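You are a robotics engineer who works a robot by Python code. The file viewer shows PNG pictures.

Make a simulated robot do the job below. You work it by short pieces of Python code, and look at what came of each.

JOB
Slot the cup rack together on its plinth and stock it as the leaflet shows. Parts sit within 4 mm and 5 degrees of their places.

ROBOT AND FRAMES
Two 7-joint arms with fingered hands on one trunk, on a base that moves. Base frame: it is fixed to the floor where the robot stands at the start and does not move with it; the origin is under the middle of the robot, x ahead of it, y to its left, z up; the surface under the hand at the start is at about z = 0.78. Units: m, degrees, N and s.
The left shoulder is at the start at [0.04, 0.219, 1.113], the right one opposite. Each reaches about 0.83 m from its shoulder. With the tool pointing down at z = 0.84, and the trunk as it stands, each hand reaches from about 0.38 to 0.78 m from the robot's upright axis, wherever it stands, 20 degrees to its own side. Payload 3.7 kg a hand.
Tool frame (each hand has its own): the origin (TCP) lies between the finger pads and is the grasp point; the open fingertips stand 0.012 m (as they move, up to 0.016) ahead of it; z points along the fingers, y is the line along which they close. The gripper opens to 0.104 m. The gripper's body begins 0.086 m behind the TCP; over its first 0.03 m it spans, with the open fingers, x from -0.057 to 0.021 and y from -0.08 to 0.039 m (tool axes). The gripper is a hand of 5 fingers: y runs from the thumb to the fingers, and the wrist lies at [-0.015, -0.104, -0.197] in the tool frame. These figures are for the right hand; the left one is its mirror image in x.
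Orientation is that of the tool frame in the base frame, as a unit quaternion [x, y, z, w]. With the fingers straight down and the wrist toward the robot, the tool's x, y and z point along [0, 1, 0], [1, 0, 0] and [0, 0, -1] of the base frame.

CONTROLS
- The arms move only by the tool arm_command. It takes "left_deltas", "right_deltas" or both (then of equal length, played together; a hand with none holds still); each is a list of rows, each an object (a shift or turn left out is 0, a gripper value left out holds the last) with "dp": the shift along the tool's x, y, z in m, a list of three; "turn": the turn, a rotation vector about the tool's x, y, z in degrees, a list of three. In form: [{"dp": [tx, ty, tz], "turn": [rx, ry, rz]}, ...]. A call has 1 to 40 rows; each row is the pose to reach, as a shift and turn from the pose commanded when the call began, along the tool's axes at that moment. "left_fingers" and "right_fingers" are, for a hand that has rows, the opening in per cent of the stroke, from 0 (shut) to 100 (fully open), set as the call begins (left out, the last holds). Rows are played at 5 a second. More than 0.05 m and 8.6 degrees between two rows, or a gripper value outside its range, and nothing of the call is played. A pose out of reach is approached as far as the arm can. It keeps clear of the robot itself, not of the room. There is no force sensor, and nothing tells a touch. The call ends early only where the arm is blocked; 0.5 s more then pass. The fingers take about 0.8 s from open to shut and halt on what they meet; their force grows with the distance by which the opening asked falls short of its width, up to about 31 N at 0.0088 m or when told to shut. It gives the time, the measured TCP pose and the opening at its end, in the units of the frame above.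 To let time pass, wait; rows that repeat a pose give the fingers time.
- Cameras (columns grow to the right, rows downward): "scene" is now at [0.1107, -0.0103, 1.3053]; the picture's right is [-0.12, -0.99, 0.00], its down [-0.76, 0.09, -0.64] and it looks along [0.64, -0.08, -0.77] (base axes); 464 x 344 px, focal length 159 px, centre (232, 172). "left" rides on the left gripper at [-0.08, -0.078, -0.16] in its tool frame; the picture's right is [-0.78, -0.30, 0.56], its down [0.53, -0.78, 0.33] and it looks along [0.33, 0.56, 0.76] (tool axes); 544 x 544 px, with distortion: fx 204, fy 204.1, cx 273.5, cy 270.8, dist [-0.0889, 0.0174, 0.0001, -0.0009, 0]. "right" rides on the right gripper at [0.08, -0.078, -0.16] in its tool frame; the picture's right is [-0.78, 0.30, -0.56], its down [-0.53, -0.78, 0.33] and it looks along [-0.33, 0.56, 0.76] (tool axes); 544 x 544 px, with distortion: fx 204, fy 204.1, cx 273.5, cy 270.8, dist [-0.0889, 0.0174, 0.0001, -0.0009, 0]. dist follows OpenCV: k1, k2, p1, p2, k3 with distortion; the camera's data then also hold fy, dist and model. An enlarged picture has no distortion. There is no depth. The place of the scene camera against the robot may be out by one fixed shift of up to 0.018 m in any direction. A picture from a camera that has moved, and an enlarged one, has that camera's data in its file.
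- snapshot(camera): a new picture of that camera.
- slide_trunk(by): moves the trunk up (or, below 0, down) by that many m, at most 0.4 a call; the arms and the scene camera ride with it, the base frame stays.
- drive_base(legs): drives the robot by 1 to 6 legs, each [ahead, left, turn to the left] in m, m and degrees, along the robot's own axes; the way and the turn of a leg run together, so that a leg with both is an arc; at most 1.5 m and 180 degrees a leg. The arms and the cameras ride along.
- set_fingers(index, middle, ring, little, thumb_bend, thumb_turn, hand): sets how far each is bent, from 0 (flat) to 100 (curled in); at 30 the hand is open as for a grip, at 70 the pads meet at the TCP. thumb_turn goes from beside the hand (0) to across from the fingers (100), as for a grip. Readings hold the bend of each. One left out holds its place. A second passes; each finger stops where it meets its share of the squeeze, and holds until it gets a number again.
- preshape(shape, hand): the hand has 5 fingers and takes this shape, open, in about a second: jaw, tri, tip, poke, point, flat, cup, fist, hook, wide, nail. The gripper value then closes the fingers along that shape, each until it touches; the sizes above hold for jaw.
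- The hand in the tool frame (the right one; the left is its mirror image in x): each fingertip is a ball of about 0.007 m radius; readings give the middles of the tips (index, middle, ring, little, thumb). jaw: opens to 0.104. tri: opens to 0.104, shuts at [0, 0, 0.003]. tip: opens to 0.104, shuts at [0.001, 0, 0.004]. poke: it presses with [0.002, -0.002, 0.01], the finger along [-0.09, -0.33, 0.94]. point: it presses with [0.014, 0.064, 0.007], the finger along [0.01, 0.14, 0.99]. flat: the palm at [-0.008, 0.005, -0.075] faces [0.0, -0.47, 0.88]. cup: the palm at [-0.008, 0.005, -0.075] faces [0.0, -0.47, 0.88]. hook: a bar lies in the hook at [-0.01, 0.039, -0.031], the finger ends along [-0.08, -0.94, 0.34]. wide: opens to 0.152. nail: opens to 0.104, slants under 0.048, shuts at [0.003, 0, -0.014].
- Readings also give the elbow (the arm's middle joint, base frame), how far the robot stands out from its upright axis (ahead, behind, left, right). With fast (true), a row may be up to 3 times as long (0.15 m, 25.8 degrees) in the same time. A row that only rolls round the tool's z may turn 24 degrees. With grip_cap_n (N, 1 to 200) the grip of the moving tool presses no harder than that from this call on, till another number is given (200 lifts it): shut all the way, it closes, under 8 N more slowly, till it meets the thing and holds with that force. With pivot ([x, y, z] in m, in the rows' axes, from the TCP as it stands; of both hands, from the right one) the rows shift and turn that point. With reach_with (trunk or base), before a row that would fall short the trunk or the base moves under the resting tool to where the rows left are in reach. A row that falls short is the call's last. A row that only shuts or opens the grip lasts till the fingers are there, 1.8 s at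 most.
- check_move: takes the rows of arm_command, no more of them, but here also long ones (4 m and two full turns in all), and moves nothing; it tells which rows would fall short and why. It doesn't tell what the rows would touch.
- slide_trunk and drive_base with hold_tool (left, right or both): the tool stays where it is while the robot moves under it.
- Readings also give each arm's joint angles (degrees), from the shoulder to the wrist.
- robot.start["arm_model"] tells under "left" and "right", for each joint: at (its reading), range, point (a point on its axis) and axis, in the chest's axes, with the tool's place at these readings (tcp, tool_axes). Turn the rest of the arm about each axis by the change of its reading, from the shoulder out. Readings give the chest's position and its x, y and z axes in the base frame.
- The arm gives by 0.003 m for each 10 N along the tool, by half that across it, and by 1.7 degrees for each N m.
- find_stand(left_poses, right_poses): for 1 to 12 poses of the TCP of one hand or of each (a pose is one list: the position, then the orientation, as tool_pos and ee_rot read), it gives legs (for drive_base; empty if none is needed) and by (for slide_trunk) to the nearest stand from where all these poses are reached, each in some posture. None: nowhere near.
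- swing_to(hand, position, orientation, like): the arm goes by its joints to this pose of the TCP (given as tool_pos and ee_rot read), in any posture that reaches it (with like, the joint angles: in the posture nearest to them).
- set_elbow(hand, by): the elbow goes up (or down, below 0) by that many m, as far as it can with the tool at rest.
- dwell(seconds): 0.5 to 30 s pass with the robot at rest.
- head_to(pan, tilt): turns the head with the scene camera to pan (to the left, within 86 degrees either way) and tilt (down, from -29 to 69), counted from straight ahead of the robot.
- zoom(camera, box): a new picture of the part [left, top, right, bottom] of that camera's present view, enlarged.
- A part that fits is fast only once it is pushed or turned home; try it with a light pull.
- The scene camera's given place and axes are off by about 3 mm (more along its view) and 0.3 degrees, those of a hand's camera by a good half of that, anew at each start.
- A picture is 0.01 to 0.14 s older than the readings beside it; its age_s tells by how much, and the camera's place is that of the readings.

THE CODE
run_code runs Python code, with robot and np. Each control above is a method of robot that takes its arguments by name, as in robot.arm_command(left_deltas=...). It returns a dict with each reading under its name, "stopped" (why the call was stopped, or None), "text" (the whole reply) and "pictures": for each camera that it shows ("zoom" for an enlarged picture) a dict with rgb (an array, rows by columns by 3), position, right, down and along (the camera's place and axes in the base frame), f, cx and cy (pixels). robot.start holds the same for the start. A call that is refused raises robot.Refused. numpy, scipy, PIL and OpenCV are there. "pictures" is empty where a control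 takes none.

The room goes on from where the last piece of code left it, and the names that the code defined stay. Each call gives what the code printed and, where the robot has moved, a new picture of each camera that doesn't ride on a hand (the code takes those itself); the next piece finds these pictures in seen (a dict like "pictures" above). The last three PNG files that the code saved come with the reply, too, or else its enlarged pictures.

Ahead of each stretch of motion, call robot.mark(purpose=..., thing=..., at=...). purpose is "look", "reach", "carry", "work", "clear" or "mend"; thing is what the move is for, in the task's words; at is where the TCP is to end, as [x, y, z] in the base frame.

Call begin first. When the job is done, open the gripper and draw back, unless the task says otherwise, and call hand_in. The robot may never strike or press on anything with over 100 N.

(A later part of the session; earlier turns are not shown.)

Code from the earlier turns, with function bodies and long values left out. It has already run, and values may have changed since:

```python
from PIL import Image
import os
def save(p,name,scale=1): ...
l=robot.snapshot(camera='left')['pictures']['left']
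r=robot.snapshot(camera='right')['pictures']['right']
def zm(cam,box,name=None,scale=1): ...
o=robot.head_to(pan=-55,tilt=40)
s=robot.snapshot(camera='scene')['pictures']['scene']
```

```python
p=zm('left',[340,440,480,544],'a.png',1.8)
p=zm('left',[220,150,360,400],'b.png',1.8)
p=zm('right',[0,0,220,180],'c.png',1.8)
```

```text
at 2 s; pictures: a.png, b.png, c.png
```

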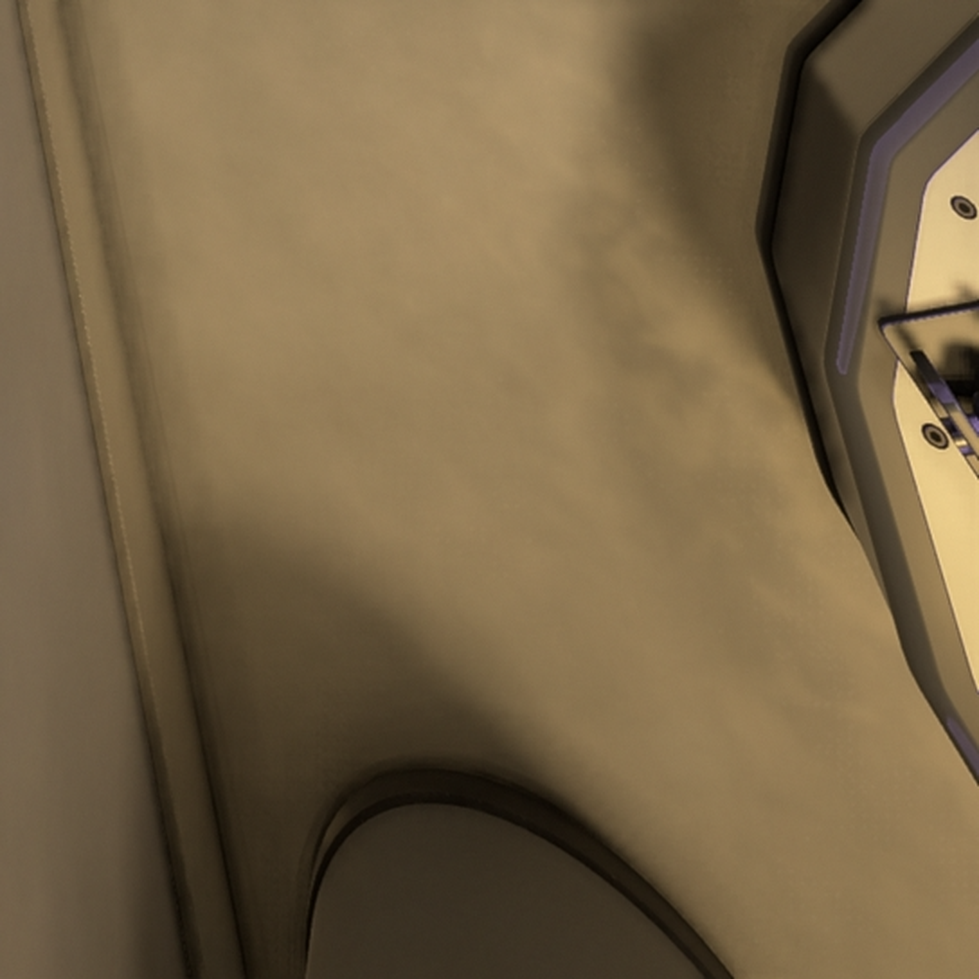

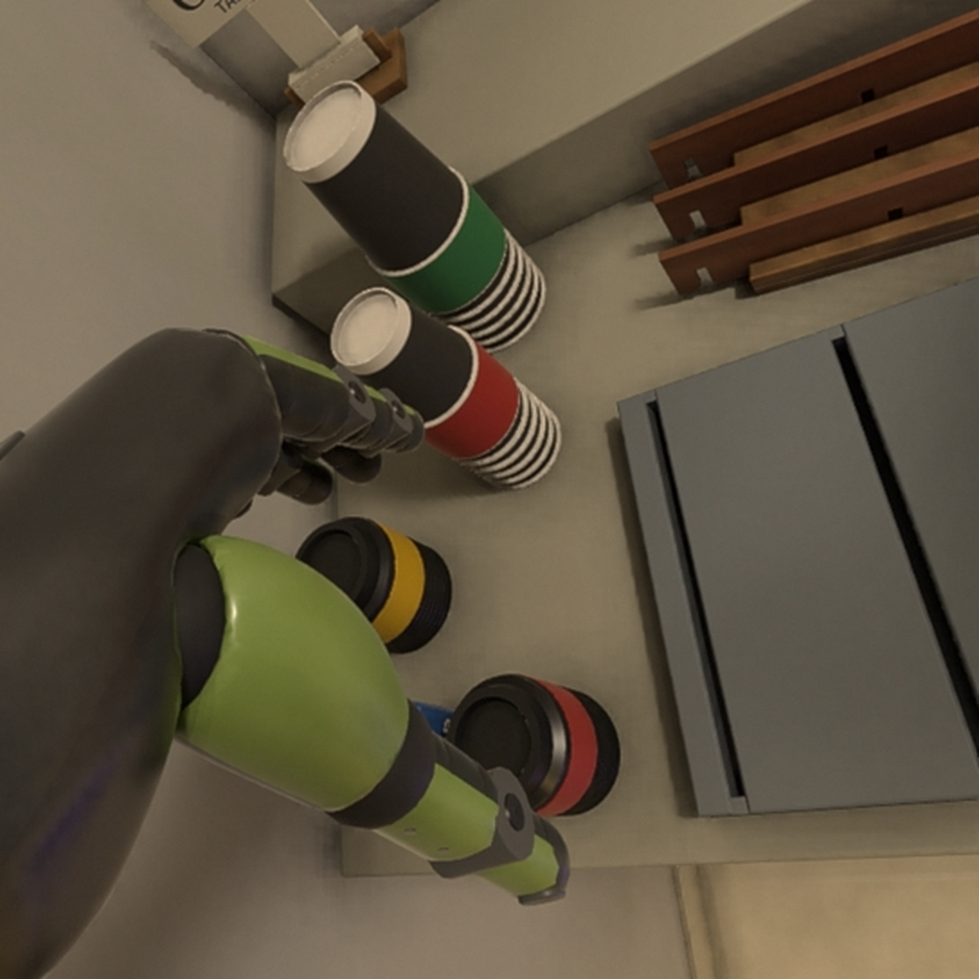

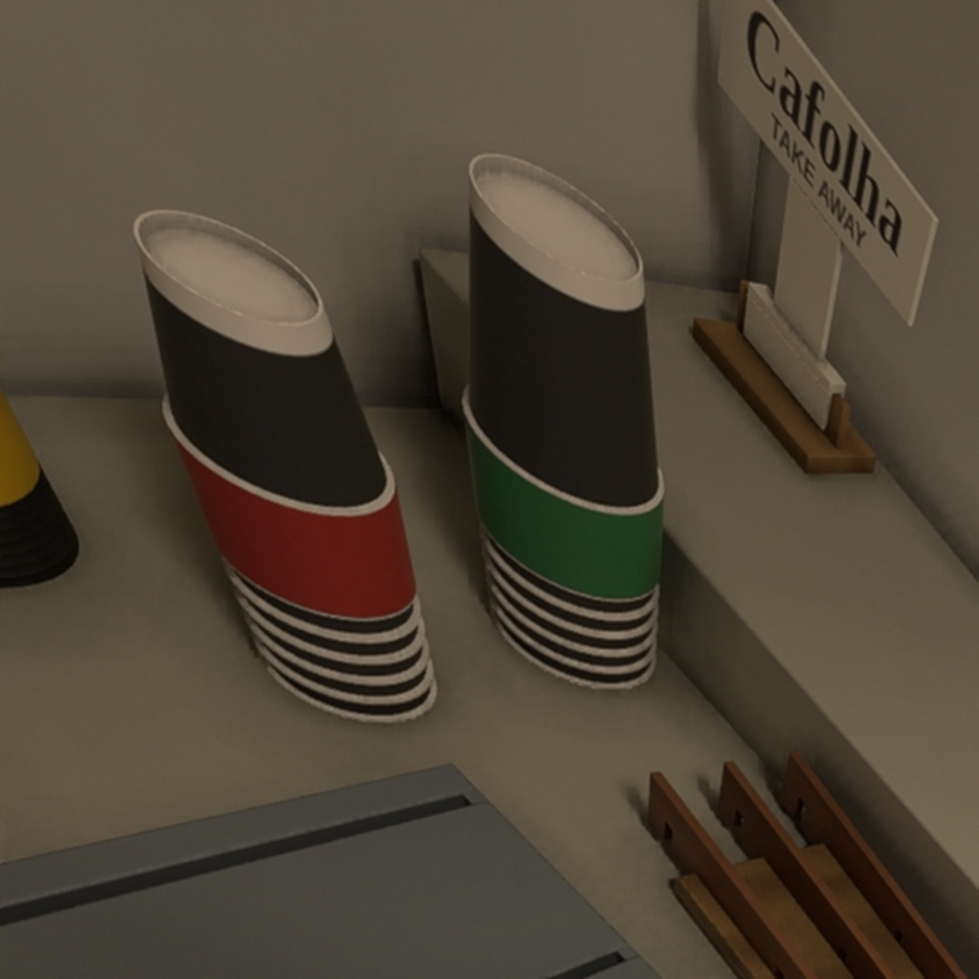

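```python
o=robot.head_to(pan=-86,tilt=25)
s=robot.snapshot(camera='scene')['pictures']['scene']; save(s,'c.png',2.5); S2=s
```

```text
at 3 s; pictures: scene, c.png
```

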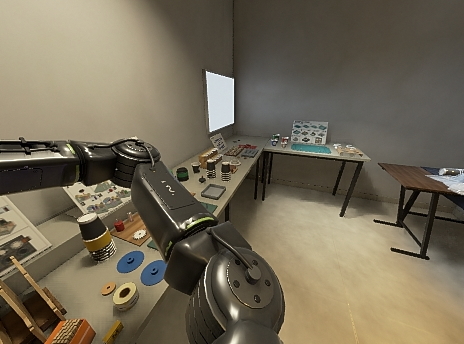

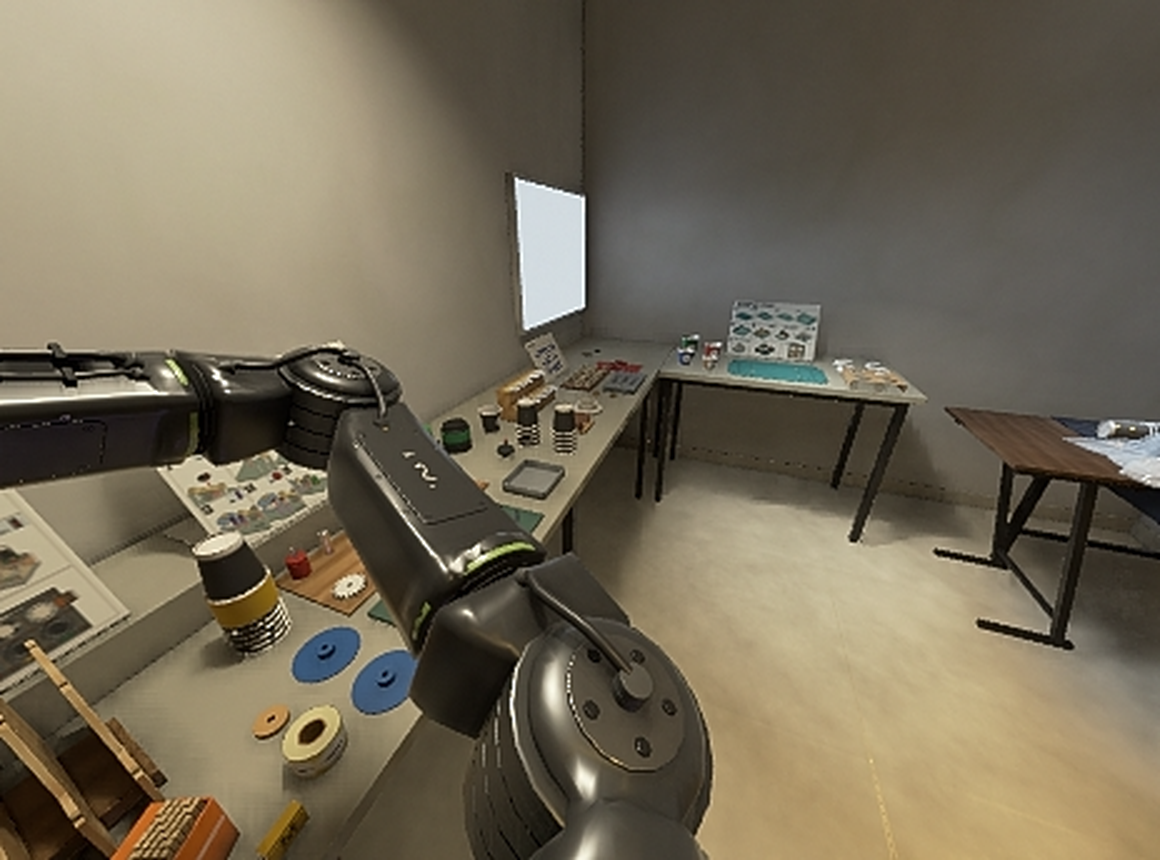

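```python
import cv2
def ray(p,u,v):
    if 'dist' in p:
        K=np.array([[p['f'],0,p['cx']],[0,p.get('fy',p['f']),p['cy']],[0,0,1]])
        xy=cv2.undistortPointsIter(np.array([[[u,v]]],float),K,np.array(p['dist']),None,None,(cv2.TERM_CRITERIA_COUNT|cv2.TERM_CRITERIA_EPS,50,1e-9))[0,0]
        x,y=xy
    else:
        x=(u-p['cx'])/p['f']; y=(v-p['cy'])/p['f']
    d=np.array(p['along'])+x*np.array(p['right'])+y*np.array(p['down'])
    return np.array(p['position']),d/np.linalg.norm(d)
def hit(p,u,v,z,ax=2):
    o,d=ray(p,u,v); return o+d*(z-o[ax])/d[ax]
def proj(p,X):
    X=np.asarray(X,float); d=X-np.array(p['position'])
    zc=d@np.array(p['along']); x=d@np.array(p['right'])/zc; y=d@np.array(p['down'])/zc
    if 'dist' in p:
        k1,k2,p1,p2,k3=p['dist']; r2=x*x+y*y; g=1+k1*r2+k2*r2*r2+k3*r2**3
        x,y=x*g+2*p1*x*y+p2*(r2+2*x*x), y*g+p1*(r2+2*y*y)+2*p2*x*y
    return np.stack([p['cx']+p['f']*x,p['cy']+p.get('fy',p['f'])*y],-1)
def tri(*obs):
    A=np.zeros((3,3));b=np.zeros(3);R=[]
    for p,u,v in obs:
        o,d=ray(p,u,v);M=np.eye(3)-np.outer(d,d);A+=M;b+=M@o;R.append((M,o))
    X=np.linalg.solve(A,b)
    return X,[round(float(np.linalg.norm(M@(X-o))),4) for M,o in R]
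np.set_printoptions(precision=4,suppress=True)
p=zm('scene',[165,140,245,205],'a.png',2.2); ZG=p
print(hit(S2,182.5,177,0.78))
```

```text
[ 0.4975 -1.2022  0.78  ]
at 3 s; pictures: a.png
```

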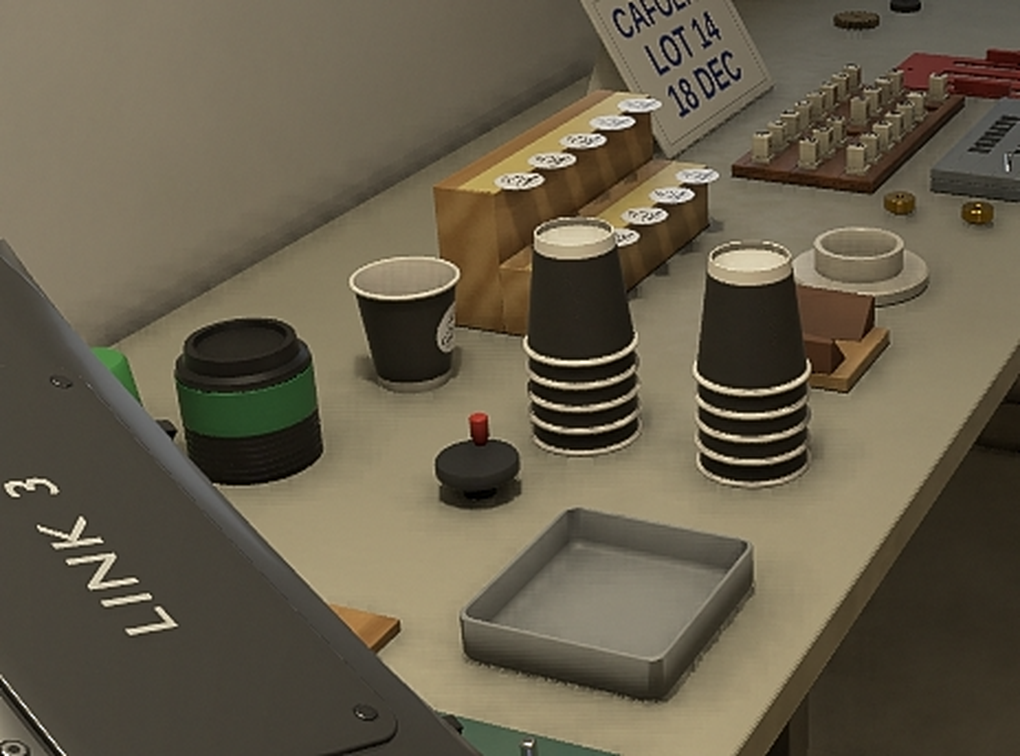

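```python
robot.mark(purpose='look',thing='plinth',at=[0.50,-0.148,1.086])
o=robot.head_to(pan=0,tilt=50)
s=robot.snapshot(camera='scene')['pictures']['scene']; S3=s
print({k:v for k,v in s.items() if k!='rgb'})
L0=robot.snapshot(camera='left')['pictures']['left']; R0=robot.snapshot(camera='right')['pictures']['right']
from scipy import ndimage
def mosaic(cam,box,tile):
    # collect enlarged tiles covering the box
    out=[]
    x0,y0,x1,y1=box; tw,th=tile
    nx=int(np.ceil((x1-x0)/(tw*0.85))); ny=int(np.ceil((y1-y0)/(th*0.85)))
    for j in range(ny):
        for i in range(nx):
            a=x0+(x1-x0-tw)*(i/(nx-1) if nx>1 else .5); b=y0+(y1-y0-th)*(j/(ny-1) if ny>1 else .5)
            out.append(zm(cam,[round(a),round(b),round(a+tw),round(b+th)]))
    return out
def sample(pics,P):
    # P: (...,3) points -> colours from the best picture in the list
    sh=P.shape[:-1]; P=P.reshape(-1,3); out=np.zeros((len(P),3),np.float32); best=np.full(len(P),-1e9)
    for p in pics:
        uv=proj(p,P); H,W=p['rgb'].shape[:2]
        zc=(P-p['position'])@p['along']
        m=np.minimum(np.minimum(uv[:,0],W-1-uv[:,0]),np.minimum(uv[:,1],H-1-uv[:,1]))
        sc=np.where((m>0)&(zc>0),p['f']*10+m,-2e9)
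        k=sc>best
        if k.any():
            for c in range(3): out[k,c]=ndimage.map_coordinates(p['rgb'][:,:,c].astype(np.float32),[uv[k,1]-PIX,uv[k,0]-PIX],order=1,mode='nearest')
            best[k]=sc[k]
    return out.reshape(sh+(3,))
PIX=0.5
from PIL import ImageDraw
def plane(pics,O,U,V,ur,vr,res,name=None,grid=0.02,gain=1.0,gamma=1.0):
    # picture of a plane: columns along U from ur[0] to ur[1], rows along V from vr[0] to vr[1]
    O,U,V=map(lambda a:np.array(a,float),(O,U,V))
    nu=int(abs(ur[1]-ur[0])/res); nv=int(abs(vr[1]-vr[0])/res)
    us=ur[0]+np.sign(ur[1]-ur[0])*res*(np.arange(nu)+.5); vs=vr[0]+np.sign(vr[1]-vr[0])*res*(np.arange(nv)+.5)
    P=O+us[None,:,None]*U+vs[:,None,None]*V
    img=sample(pics,P)
    if name:
        im=Image.fromarray(np.clip(255*(img*gain/255)**gamma,0,255).astype('uint8')); d=ImageDraw.Draw(im,'RGBA')
        if grid:
            for g in np.arange(np.ceil(min(ur)/grid),np.floor(max(ur)/grid)+1)*grid:
                c=abs(g-ur[0])/res; d.line([(c,0),(c,nv)],fill=(0,255,255,50)); d.text((c+2,2),'%.3f'%g,fill=(255,255,0,255))
            for g in np.arange(np.ceil(min(vr)/grid),np.floor(max(vr)/grid)+1)*grid:
                c=abs(g-vr[0])/res; d.line([(0,c),(nu,c)],fill=(0,255,255,50)); d.text((2,c+2),'%.3f'%g,fill=(255,255,0,255))
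        im.save(name)
    return img,us,vs
def top(pics,z,xr,yr,res,name=None,**k):
    return plane(pics,[0,0,z],[0,1,0],[1,0,0],(yr[1],yr[0]),(xr[1],xr[0]),res,name,**k)
MS=mosaic('scene',[90,70,390,235],(77,57)); print(len(MS))
top(MS,0.78,(0.33,0.85),(-0.45,0.55),0.0008,'a.png',grid=0.05,gamma=0.8);
```

```text
{'position': array([0.1115, 0.0005, 1.3054]), 'right': array([ 0.0005, -1.    ,  0.0003]), 'down': array([-0.7665, -0.0006, -0.6422]), 'along': array([ 0.6422,  0.0001, -0.7665]), 'f': 159.4, 'cx': 232.0, 'cy': 172.0, 'age_s': 0.027}
20
at 5 s; pictures: scene, a.png
```

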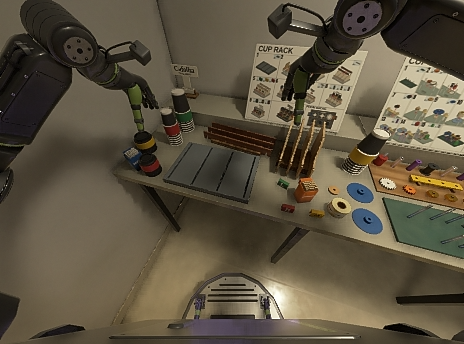

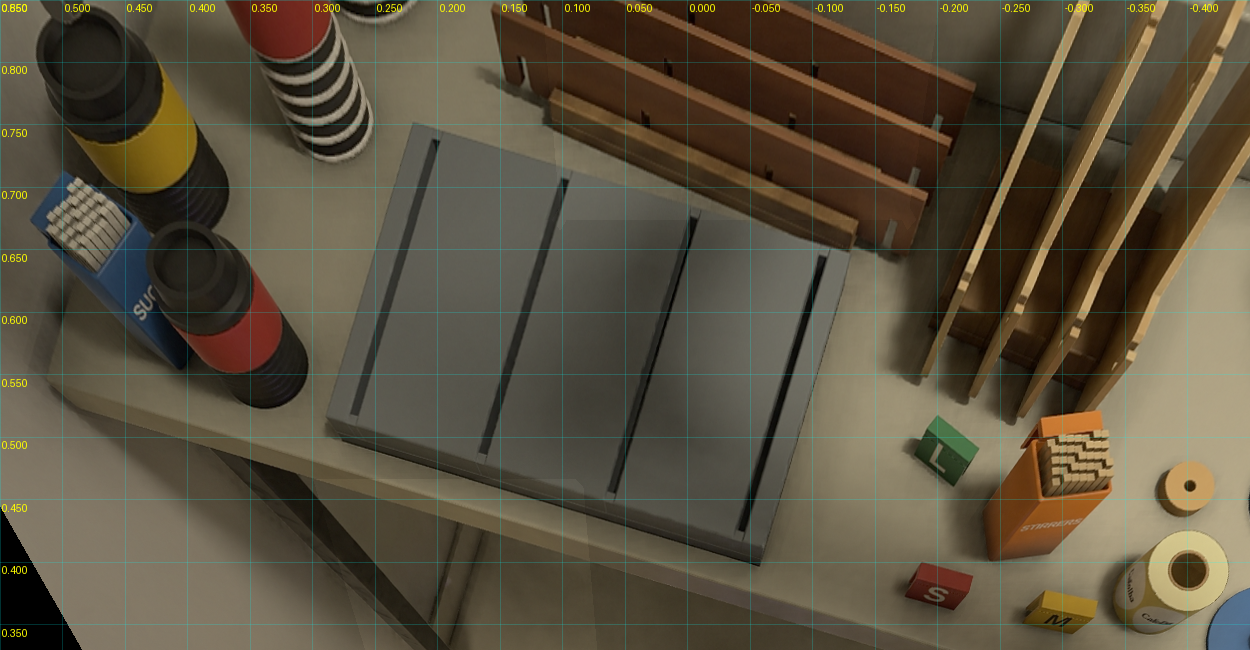

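```python
ML=mosaic('left',[220,100,544,400],(90,90)); MR=mosaic('right',[0,0,360,480],(90,90)); print(len(ML),len(MR))
for n,M in (('a.png',MS),('b.png',ML),('c.png',MR)):
    top(M,0.80,(0.37,0.76),(-0.16,0.32),0.0004,n,grid=0.02,gamma=0.8)
```

```text
20 35
at 5 s; pictures: a.png, b.png, c.png
```

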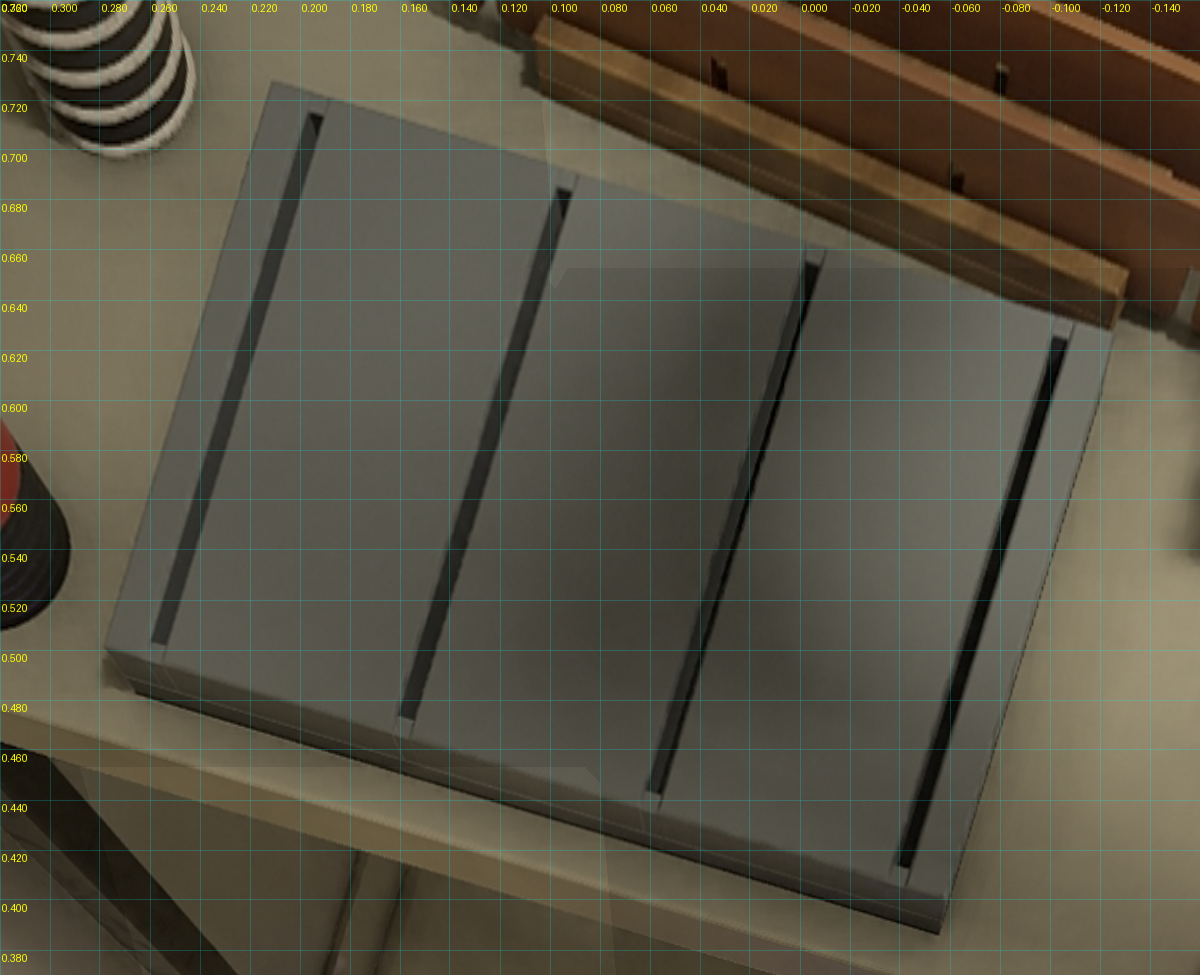

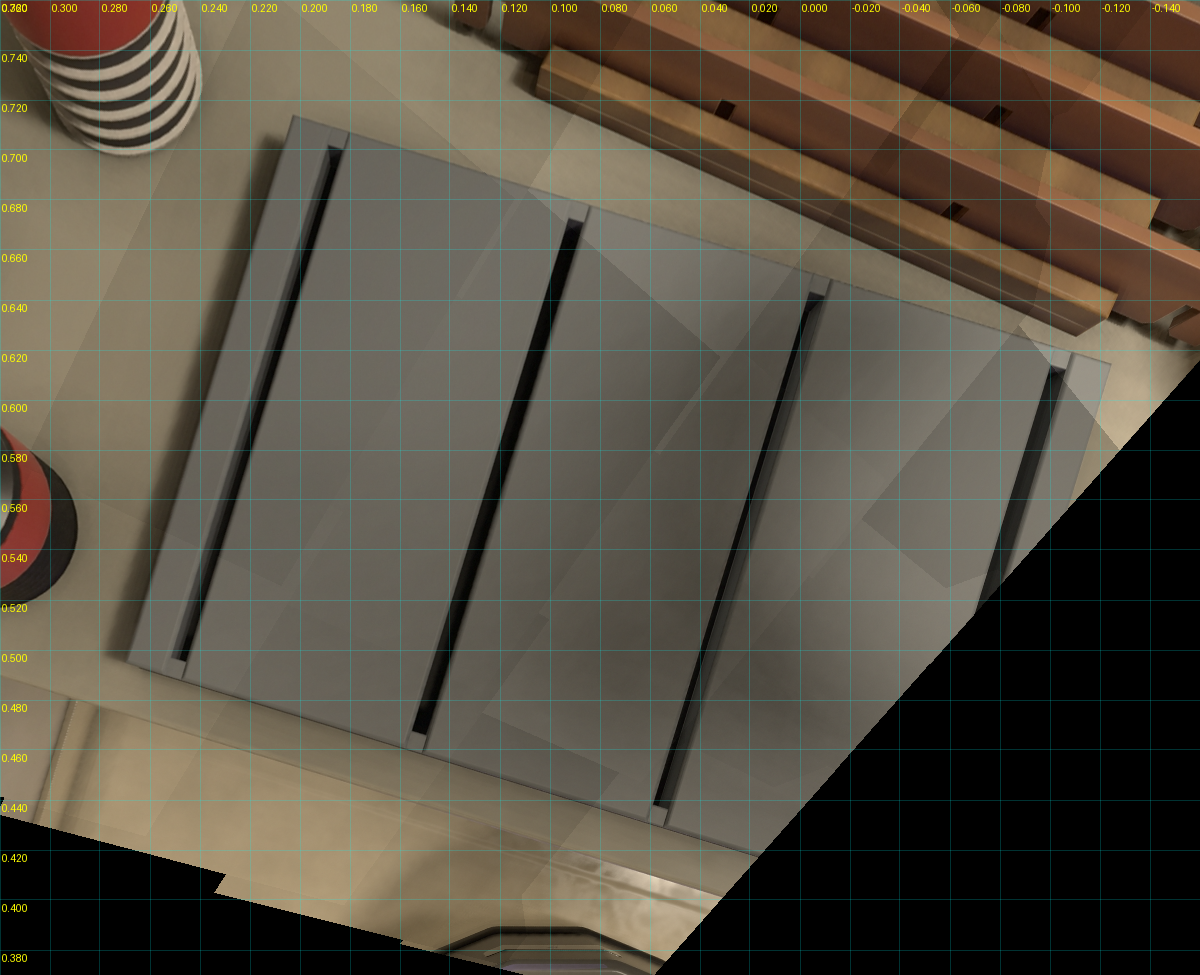

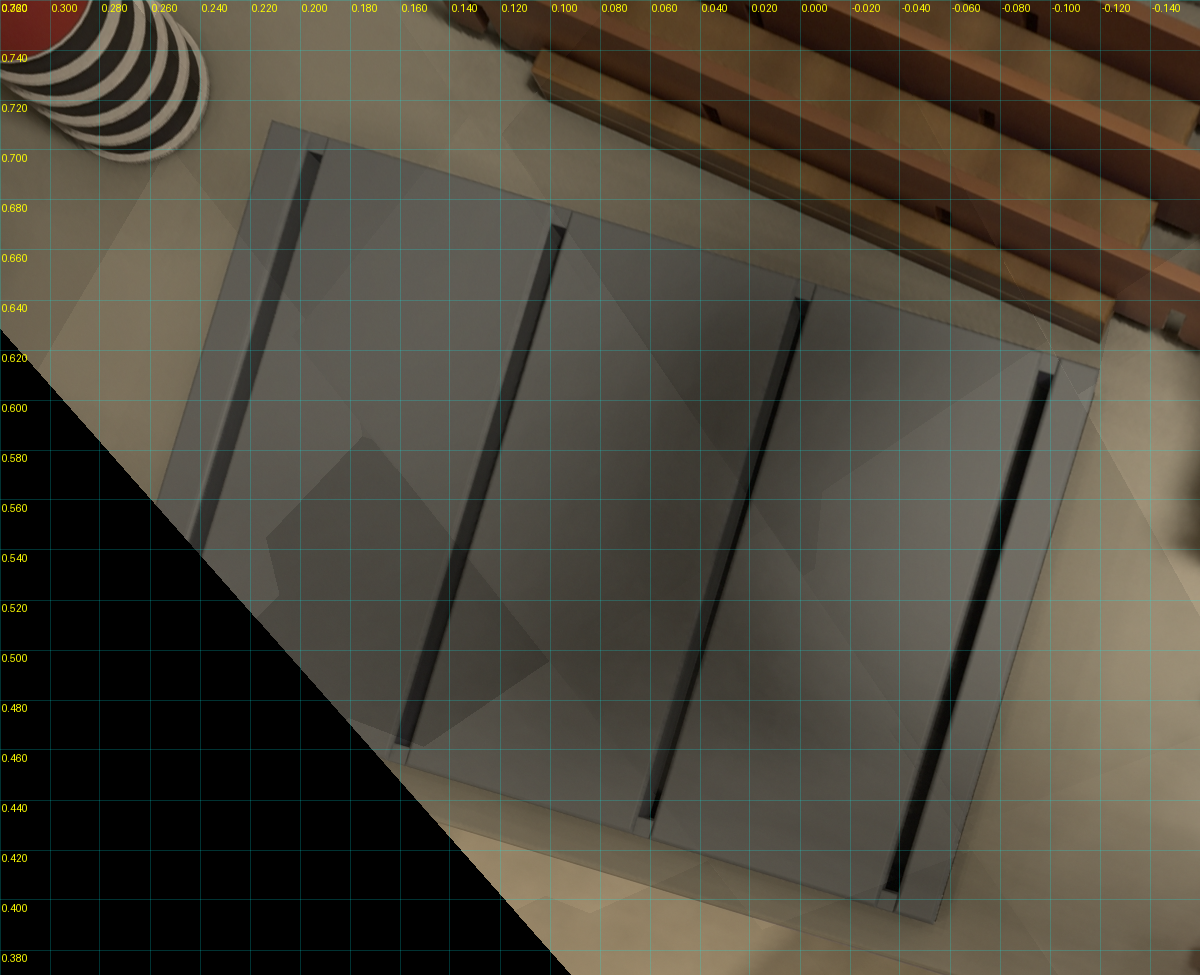

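```python
for p in (l,L0,r,R0): print(p['position'],p['right'],p['along'])
print(ML[0]['position'],ML[0]['along'])
def w(px,py,x1=0.76,y1=0.32,res=0.0004,z=0.80): return np.array([x1-py*res,y1-px*res,z])
obs={'S':{'1b':(316.5,115),'2b':(564.5,189),'3b':(812,263),'4b':(1060,337),'1f':(158,643.5),'2f':(406,717.5),'3f':(653.5,792),'4f':(903.5,866)},
'L':{'1b':(336,147.5),'2b':(576,220),'3b':(818,293),'4b':(1059,367),'1f':(179,659.5),'2f':(419,733.5),'3f':(660,806.5)},
'R':{'1b':(315,152),'2b':(559,226),'3b':(802,299),'4b':(1046,372),'2f':(402,744),'3f':(646,817.5),'4f':(890.5,890)}}
cams={'S':MS[0],'L':ML[0],'R':MR[0]}
for k in obs['S']:
    o=[(cams[c],*proj(cams[c],w(*obs[c][k]))) for c in 'LR' if k in obs[c]]
    o2=o+[(cams['S'],*proj(cams['S'],w(*obs['S'][k])))]
    print(k,tri(*o) if len(o)>1 else None,tri(*o2))
```

```text
[0.4612 0.1627 1.2021] [-0.2986 -0.7755 -0.5562] [ 0.555   0.3332 -0.7623]
[0.4614 0.1632 1.202 ] [-0.2992 -0.7756 -0.5557] [ 0.5542  0.3329 -0.763 ]
[ 0.4234 -0.0686  1.2478] [ 0.2969 -0.7764  0.5559] [ 0.5541 -0.3342 -0.7625]
[ 0.4235 -0.0686  1.2479] [ 0.2974 -0.7763  0.5558] [ 0.5533 -0.3344 -0.763 ]
[0.4614 0.1632 1.202 ] [ 0.5542  0.3329 -0.763 ]
1b (array([0.6903, 0.1847, 0.8163]), [0.0009, 0.0009]) (array([0.6888, 0.1844, 0.8197]), [0.0005, 0.002, 0.0016])
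2b (array([0.6643, 0.092 , 0.8123]), [0.0012, 0.0012]) (array([0.6626, 0.0914, 0.817 ]), [0.0015, 0.0022, 0.0017])
3b (array([ 0.6367, -0.0024,  0.8105]), [0.0012, 0.0012]) (array([ 0.6356, -0.0028,  0.8151]), [0.002, 0.0022, 0.0027])
4b (array([ 0.6091, -0.098 ,  0.8078]), [0.0011, 0.0011]) (array([ 0.6084, -0.0982,  0.8127]), [0.0026, 0.0024, 0.0039])
1f None (array([0.4943, 0.2484, 0.8117]), [0.0026, 0.0026])
2f (array([0.464 , 0.1531, 0.8114]), [0.0025, 0.0025]) (array([0.464 , 0.1532, 0.8123]), [0.0025, 0.0026, 0.0006])
3f (array([0.4354, 0.0587, 0.8087]), [0.0026, 0.0026]) (array([0.4357, 0.0582, 0.8104]), [0.0024, 0.0029, 0.001])
4f None (array([ 0.4044, -0.0387,  0.816 ]), [0.0014, 0.0014])
at 5 s; pictures: none, as the robot has not moved
```

```python
A=zm('scene',[268,115,338,185],'a.png',2.4)
B=zm('right',[205,255,330,365],'b.png',1.8)
C=zm('scene',[195,115,290,165],'c.png',2.4)
```

```text
at 5 s; pictures: a.png, b.png, c.png
```

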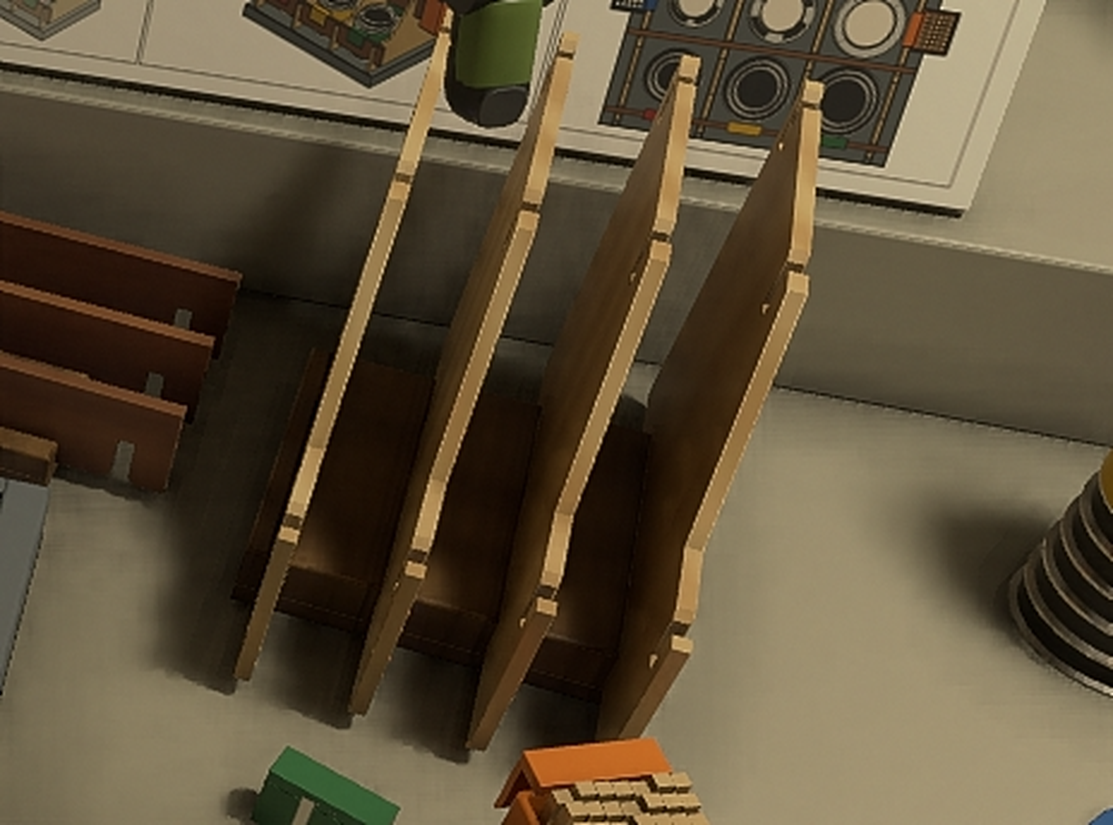

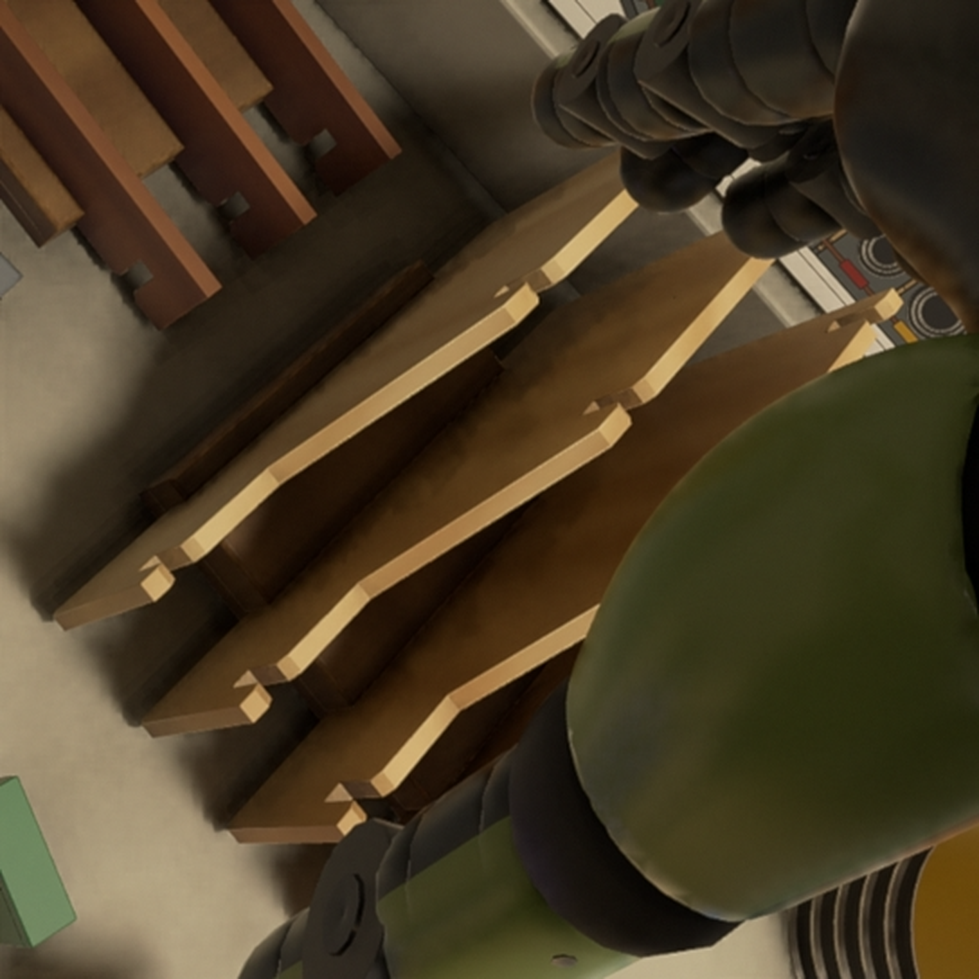

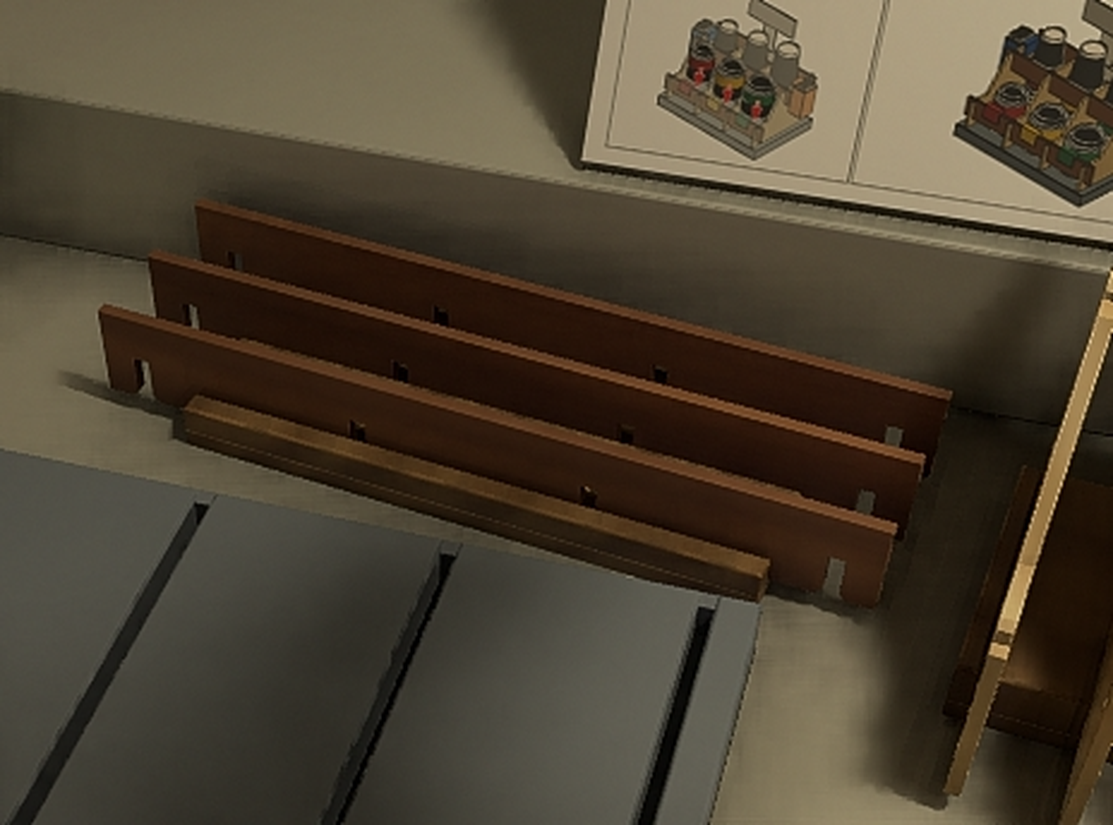

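```python
from scipy.spatial.transform import Rotation as Rot
from scipy.optimize import least_squares
for M,c in ((MS,'S'),(ML,'L'),(MR,'R')):
    for p in M: p['cam']=c
A['cam']='S';B['cam']='R';C['cam']='S'
OBS=[] # (picture, name, u, v, sigma in px)
def add(p,d,scale=1,sig=1.0):
    for k,(u,v) in d.items(): OBS.append((p,k,u/scale,v/scale,sig))
for c in 'SLR':
    for k,v in obs[c].items(): add(cams[c],{'G'+k:proj(cams[c],w(*v))},1,1.0)
add(A,{'D1fb':(243,679),'D2fb':(356,712),'D3fb':(477,748),'D1ft':(286,541),'D2ft':(412,575),'D3ft':(545,614),'D1k':(314,449),'D2k':(436,481),'D3k':(563,515),'D1s':(397,199),'D2s':(525,229),'D3bt':(690,57)},2.4)
add(B,{'D1fb':(60,623),'D2fb':(147,729),'D3fb':(234,835),'D1ft':(149,594),'D2ft':(248,715),'D3ft':(344,828),'D1k':(272,477),'D2k':(363,592),'D3k':(454,703),'D1s':(512,313),'D2s':(608,437),'D3bt':(897,295),'R1r':(212,295),'R2r':(309,222),'R3r':(393,156)},1.8,1.3)
add(C,{'R1r':(895,527),'R2r':(923,459),'R3r':(951,395)},2.4)
CAL={c:np.zeros(6) for c in 'SLR'}
def corr(p,cal=None):
    e=(cal or CAL)[p['cam']]
    Rm=np.stack([p['right'],p['down'],p['along']],1)
    U,_,Vt=np.linalg.svd(Rm); Rm=U@Vt
    q=dict(p)
    q['position']=p['position']+(e[:3] if p['cam']=='S' else Rm@e[:3])
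    R2=Rm@Rot.from_rotvec(e[3:]).as_matrix()
    q['right'],q['down'],q['along']=R2.T
    return q
def gpt(g,name):
    x,y,z,yaw,pitch,Lg=g
    u=np.array([np.cos(yaw),np.sin(yaw),0]);v=np.array([-np.sin(yaw),np.cos(yaw),0])
    return np.array([x,y,z])+v*(2.5-int(name[1]))*pitch+u*Lg/2*(1 if name[2]=='b' else -1)
def BA(verbose=True):
    global G,PTS
    names=sorted({o[1] for o in OBS if not o[1].startswith('G')})
    X0=[tri(*[(corr(o[0]),o[2],o[3]) for o in OBS if o[1]==n])[0] for n in names]
    x0=np.concatenate([CAL['S'],CAL['L'],CAL['R'],G,np.ravel(X0)])
    def f(x):
        cal={'S':x[:6],'L':x[6:12],'R':x[12:18]}; g=x[18:24]; P=dict(zip(names,x[24:].reshape(-1,3)))
        cache={}; r=[]
        for p,n,u,v,sg in OBS:
            if id(p) not in cache: cache[id(p)]=corr(p,cal)
            X=gpt(g,n) if n[0]=='G' else P[n]
            r+=list((proj(cache[id(p)],X)-[u,v])/sg)
        r+=list(x[:3]/0.009)+list(x[3:6]/np.radians(.3))
        for e in (x[6:12],x[12:18]): r+=list(e[:3]/[.0017,.0017,.0025])+list(e[3:]/np.radians(.18))
        return np.array(r)
    sol=least_squares(f,x0,x_scale=0.001,loss='soft_l1',f_scale=2)
    x=sol.x; CAL['S']=x[:6];CAL['L']=x[6:12];CAL['R']=x[12:18];G=x[18:24];PTS=dict(zip(names,x[24:].reshape(-1,3)))
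    if verbose:
        for c in 'SLR': print(c,CAL[c][:3]*1000,np.degrees(CAL[c][3:]))
        print('G',G,np.degrees(G[3])); rr=f(x)[:2*len(OBS)].reshape(-1,2); print('rms',rr.std(), [(o[0]['cam'],o[1],list(np.round(e,1))) for o,e in zip(OBS,rr) if np.hypot(*e)>2.5])
G=np.array([0.55,0.075,0.812,np.radians(-16.8),0.1,0.205])
BA()
for k,v in PTS.items(): print(k,v)
```

```text
S [  2.5514   1.4449 -10.2921] [-0.0886  0.0965  0.1469]
L [-1.0796  0.1404 -2.9111] [-0.2175 -0.1416 -0.0086]
R [-0.0853  0.374   3.0756] [0.0052 0.2173 0.0706]
G [ 0.5525  0.0745  0.8039 -0.2937  0.1004  0.2137] -16.830625967311917
rms 0.331995816093371 []
D1fb [ 0.5329 -0.1816  0.7894]
D1ft [ 0.5321 -0.1811  0.8596]
D1k [ 0.5744 -0.1984  0.8599]
D1s [ 0.6165 -0.2164  0.9296]
D2fb [ 0.5173 -0.2178  0.7903]
D2ft [ 0.5165 -0.2176  0.8604]
D2k [ 0.5585 -0.2352  0.8605]
D2s [ 0.6008 -0.2537  0.9297]
D3bt [ 0.697  -0.3373  0.9301]
D3fb [ 0.5015 -0.2552  0.7904]
D3ft [ 0.5028 -0.2559  0.857 ]
D3k [ 0.5438 -0.2731  0.8594]
R1r [ 0.625  -0.1681  0.8317]
R2r [ 0.6642 -0.1854  0.8306]
R3r [ 0.7022 -0.2021  0.8309]
at 5 s; pictures: none, as the robot has not moved
```

```python
def cor(M): return [corr(p) for p in M]
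def frame(x,y,yaw):
    return np.array([x,y,0.]),np.array([np.cos(yaw),np.sin(yaw),0]),np.array([-np.sin(yaw),np.cos(yaw),0])
O,U,V=frame(G[0],G[1],G[3]); Z=np.array([0,0,1.])
def strip(ims,name):
    H=max(i.height for i in ims); im=Image.new('RGB',(sum(i.width for i in ims),H)); x=0
    for i in ims: im.paste(i,(x,0)); x+=i.width
    im.save(name)
def vstrip(ims,name):
    W=max(i.width for i in ims); im=Image.new('RGB',(W,sum(i.height for i in ims))); y=0
    for i in ims: im.paste(i,(0,y)); y+=i.height
    im.save(name)
for M,n in ((ML,'a.png'),(MR,'b.png')):
    rows=[]
    for e in (1,-1):
        ims=[]
        for g in (0.15,0.05,-0.05,-0.15):
            plane(cor(M),O+Z*G[2]+V*g+U*e*0.105,V,U,(0.015,-0.015),(0.018,-0.018),0.0001,'t.png',grid=0.005,gain=1.5,gamma=0.7); ims.append(Image.open('t.png').copy())
        strip(ims,'t.png'); rows.append(Image.open('t.png').copy())
    vstrip(rows,n)
os.remove('t.png')
o=robot.snapshot(camera='right'); print({k:v for k,v in o.items() if k not in('pictures','text')})
```

```text
{'stopped': None, 'taken': ''}
at 5 s; pictures: a.png, b.png
```

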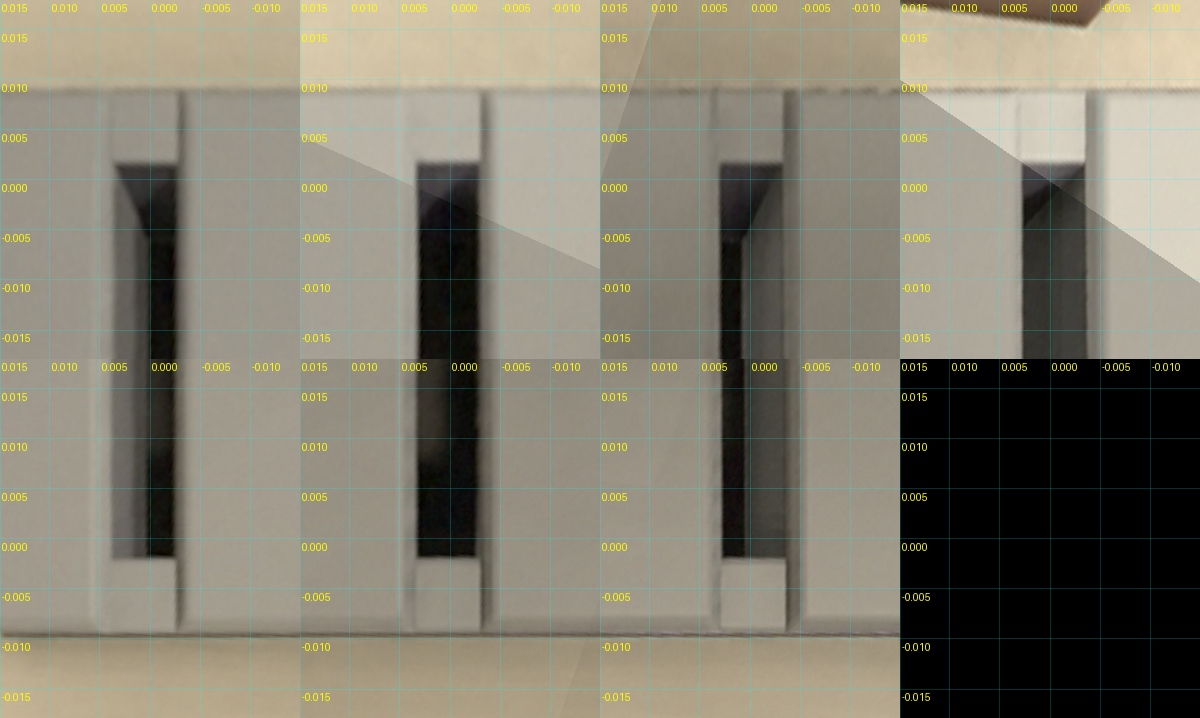

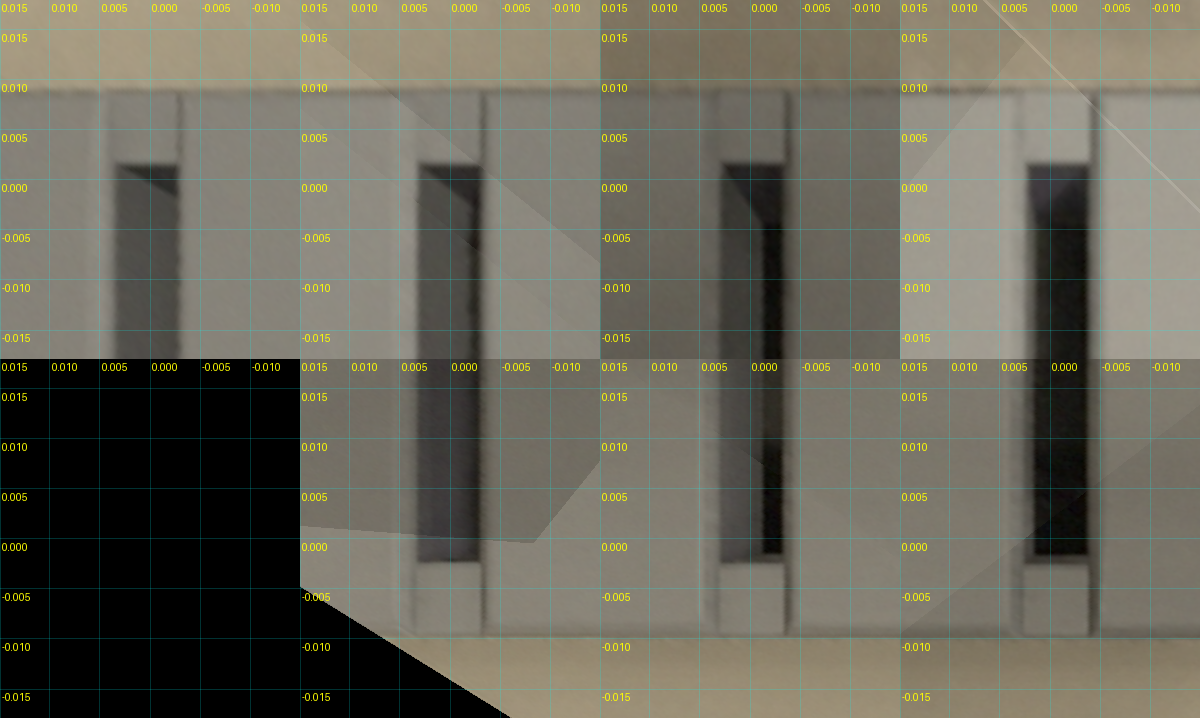

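```python
p1=zm('right',[0,370,150,544],'a.png',1.8); p2=zm('left',[420,370,544,544],'b.png',1.8)
def RF(X): X=np.asarray(X); return np.array([(X-O)@U,(X-O)@V,X[2]])
def WF(u,v,z): return O+u*U+v*V+Z*z
s3=dict(S3,cam='S'); s3c=corr(s3)
for n,(u,v,z) in dict(leg1=(274,262,0),legL=(177,230,0),basefront=(232,273,0.25),basefront2=(232,273,0.15),tabL=(112,173,0.783),tabR=(440,253,0.783),wall=(100,320,0.0),legR=(398,299,0)).items():
    X=hit(s3c,u,v,z); print(n,X,RF(X))
def Rdown(yaw):
    # tool z down, tool y at this heading (deg)
    a=np.radians(yaw); y=np.array([np.cos(a),np.sin(a),0]); z=np.array([0,0,-1.]); return np.stack([np.cross(y,z),y,z],1)
def pose7(p,R): return list(map(float,p))+list(map(float,Rot.from_matrix(R).as_quat()))
ryaw=np.degrees(G[3])
o=robot.find_stand(right_poses=[pose7(WF(0.022,0.15,0.915),Rdown(ryaw+90)),pose7(WF(0.022,0.15,1.0),Rdown(ryaw+90)),pose7(WF(0.194,-0.383,0.91),Rdown(67.3)),pose7(WF(0.194,-0.383,1.0),Rdown(67.3))],left_poses=[pose7(WF(0.24,0.267,0.98),Rdown(ryaw))])
print(o['text'])
```

```text
leg1 [ 0.3514 -0.3007  0.    ] [-0.0839 -0.4174  0.    ]
legL [0.5834 0.4474 0.    ] [-0.0785  0.3658  0.    ]
basefront [0.2518 0.0016 0.25  ] [-0.2667 -0.1568  0.25  ]
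basefront2 [0.265  0.0016 0.15  ] [-0.2541 -0.153   0.15  ]
tabL [0.5376 0.5006 0.783 ] [-0.1376  0.4036  0.783 ]
tabR [ 0.2301 -0.6095  0.783 ] [-0.1106 -0.7481  0.783 ]
wall [0.048  0.7892 0.    ] [-0.6899  0.5381  0.    ]
legR [ 0.1413 -1.0532  0.    ] [-0.0671 -1.1984  0.    ]
legs: [[0.3, 0.075, 0.0]]
by: 0.0
at 5 s; pictures: scene, a.png, b.png
```

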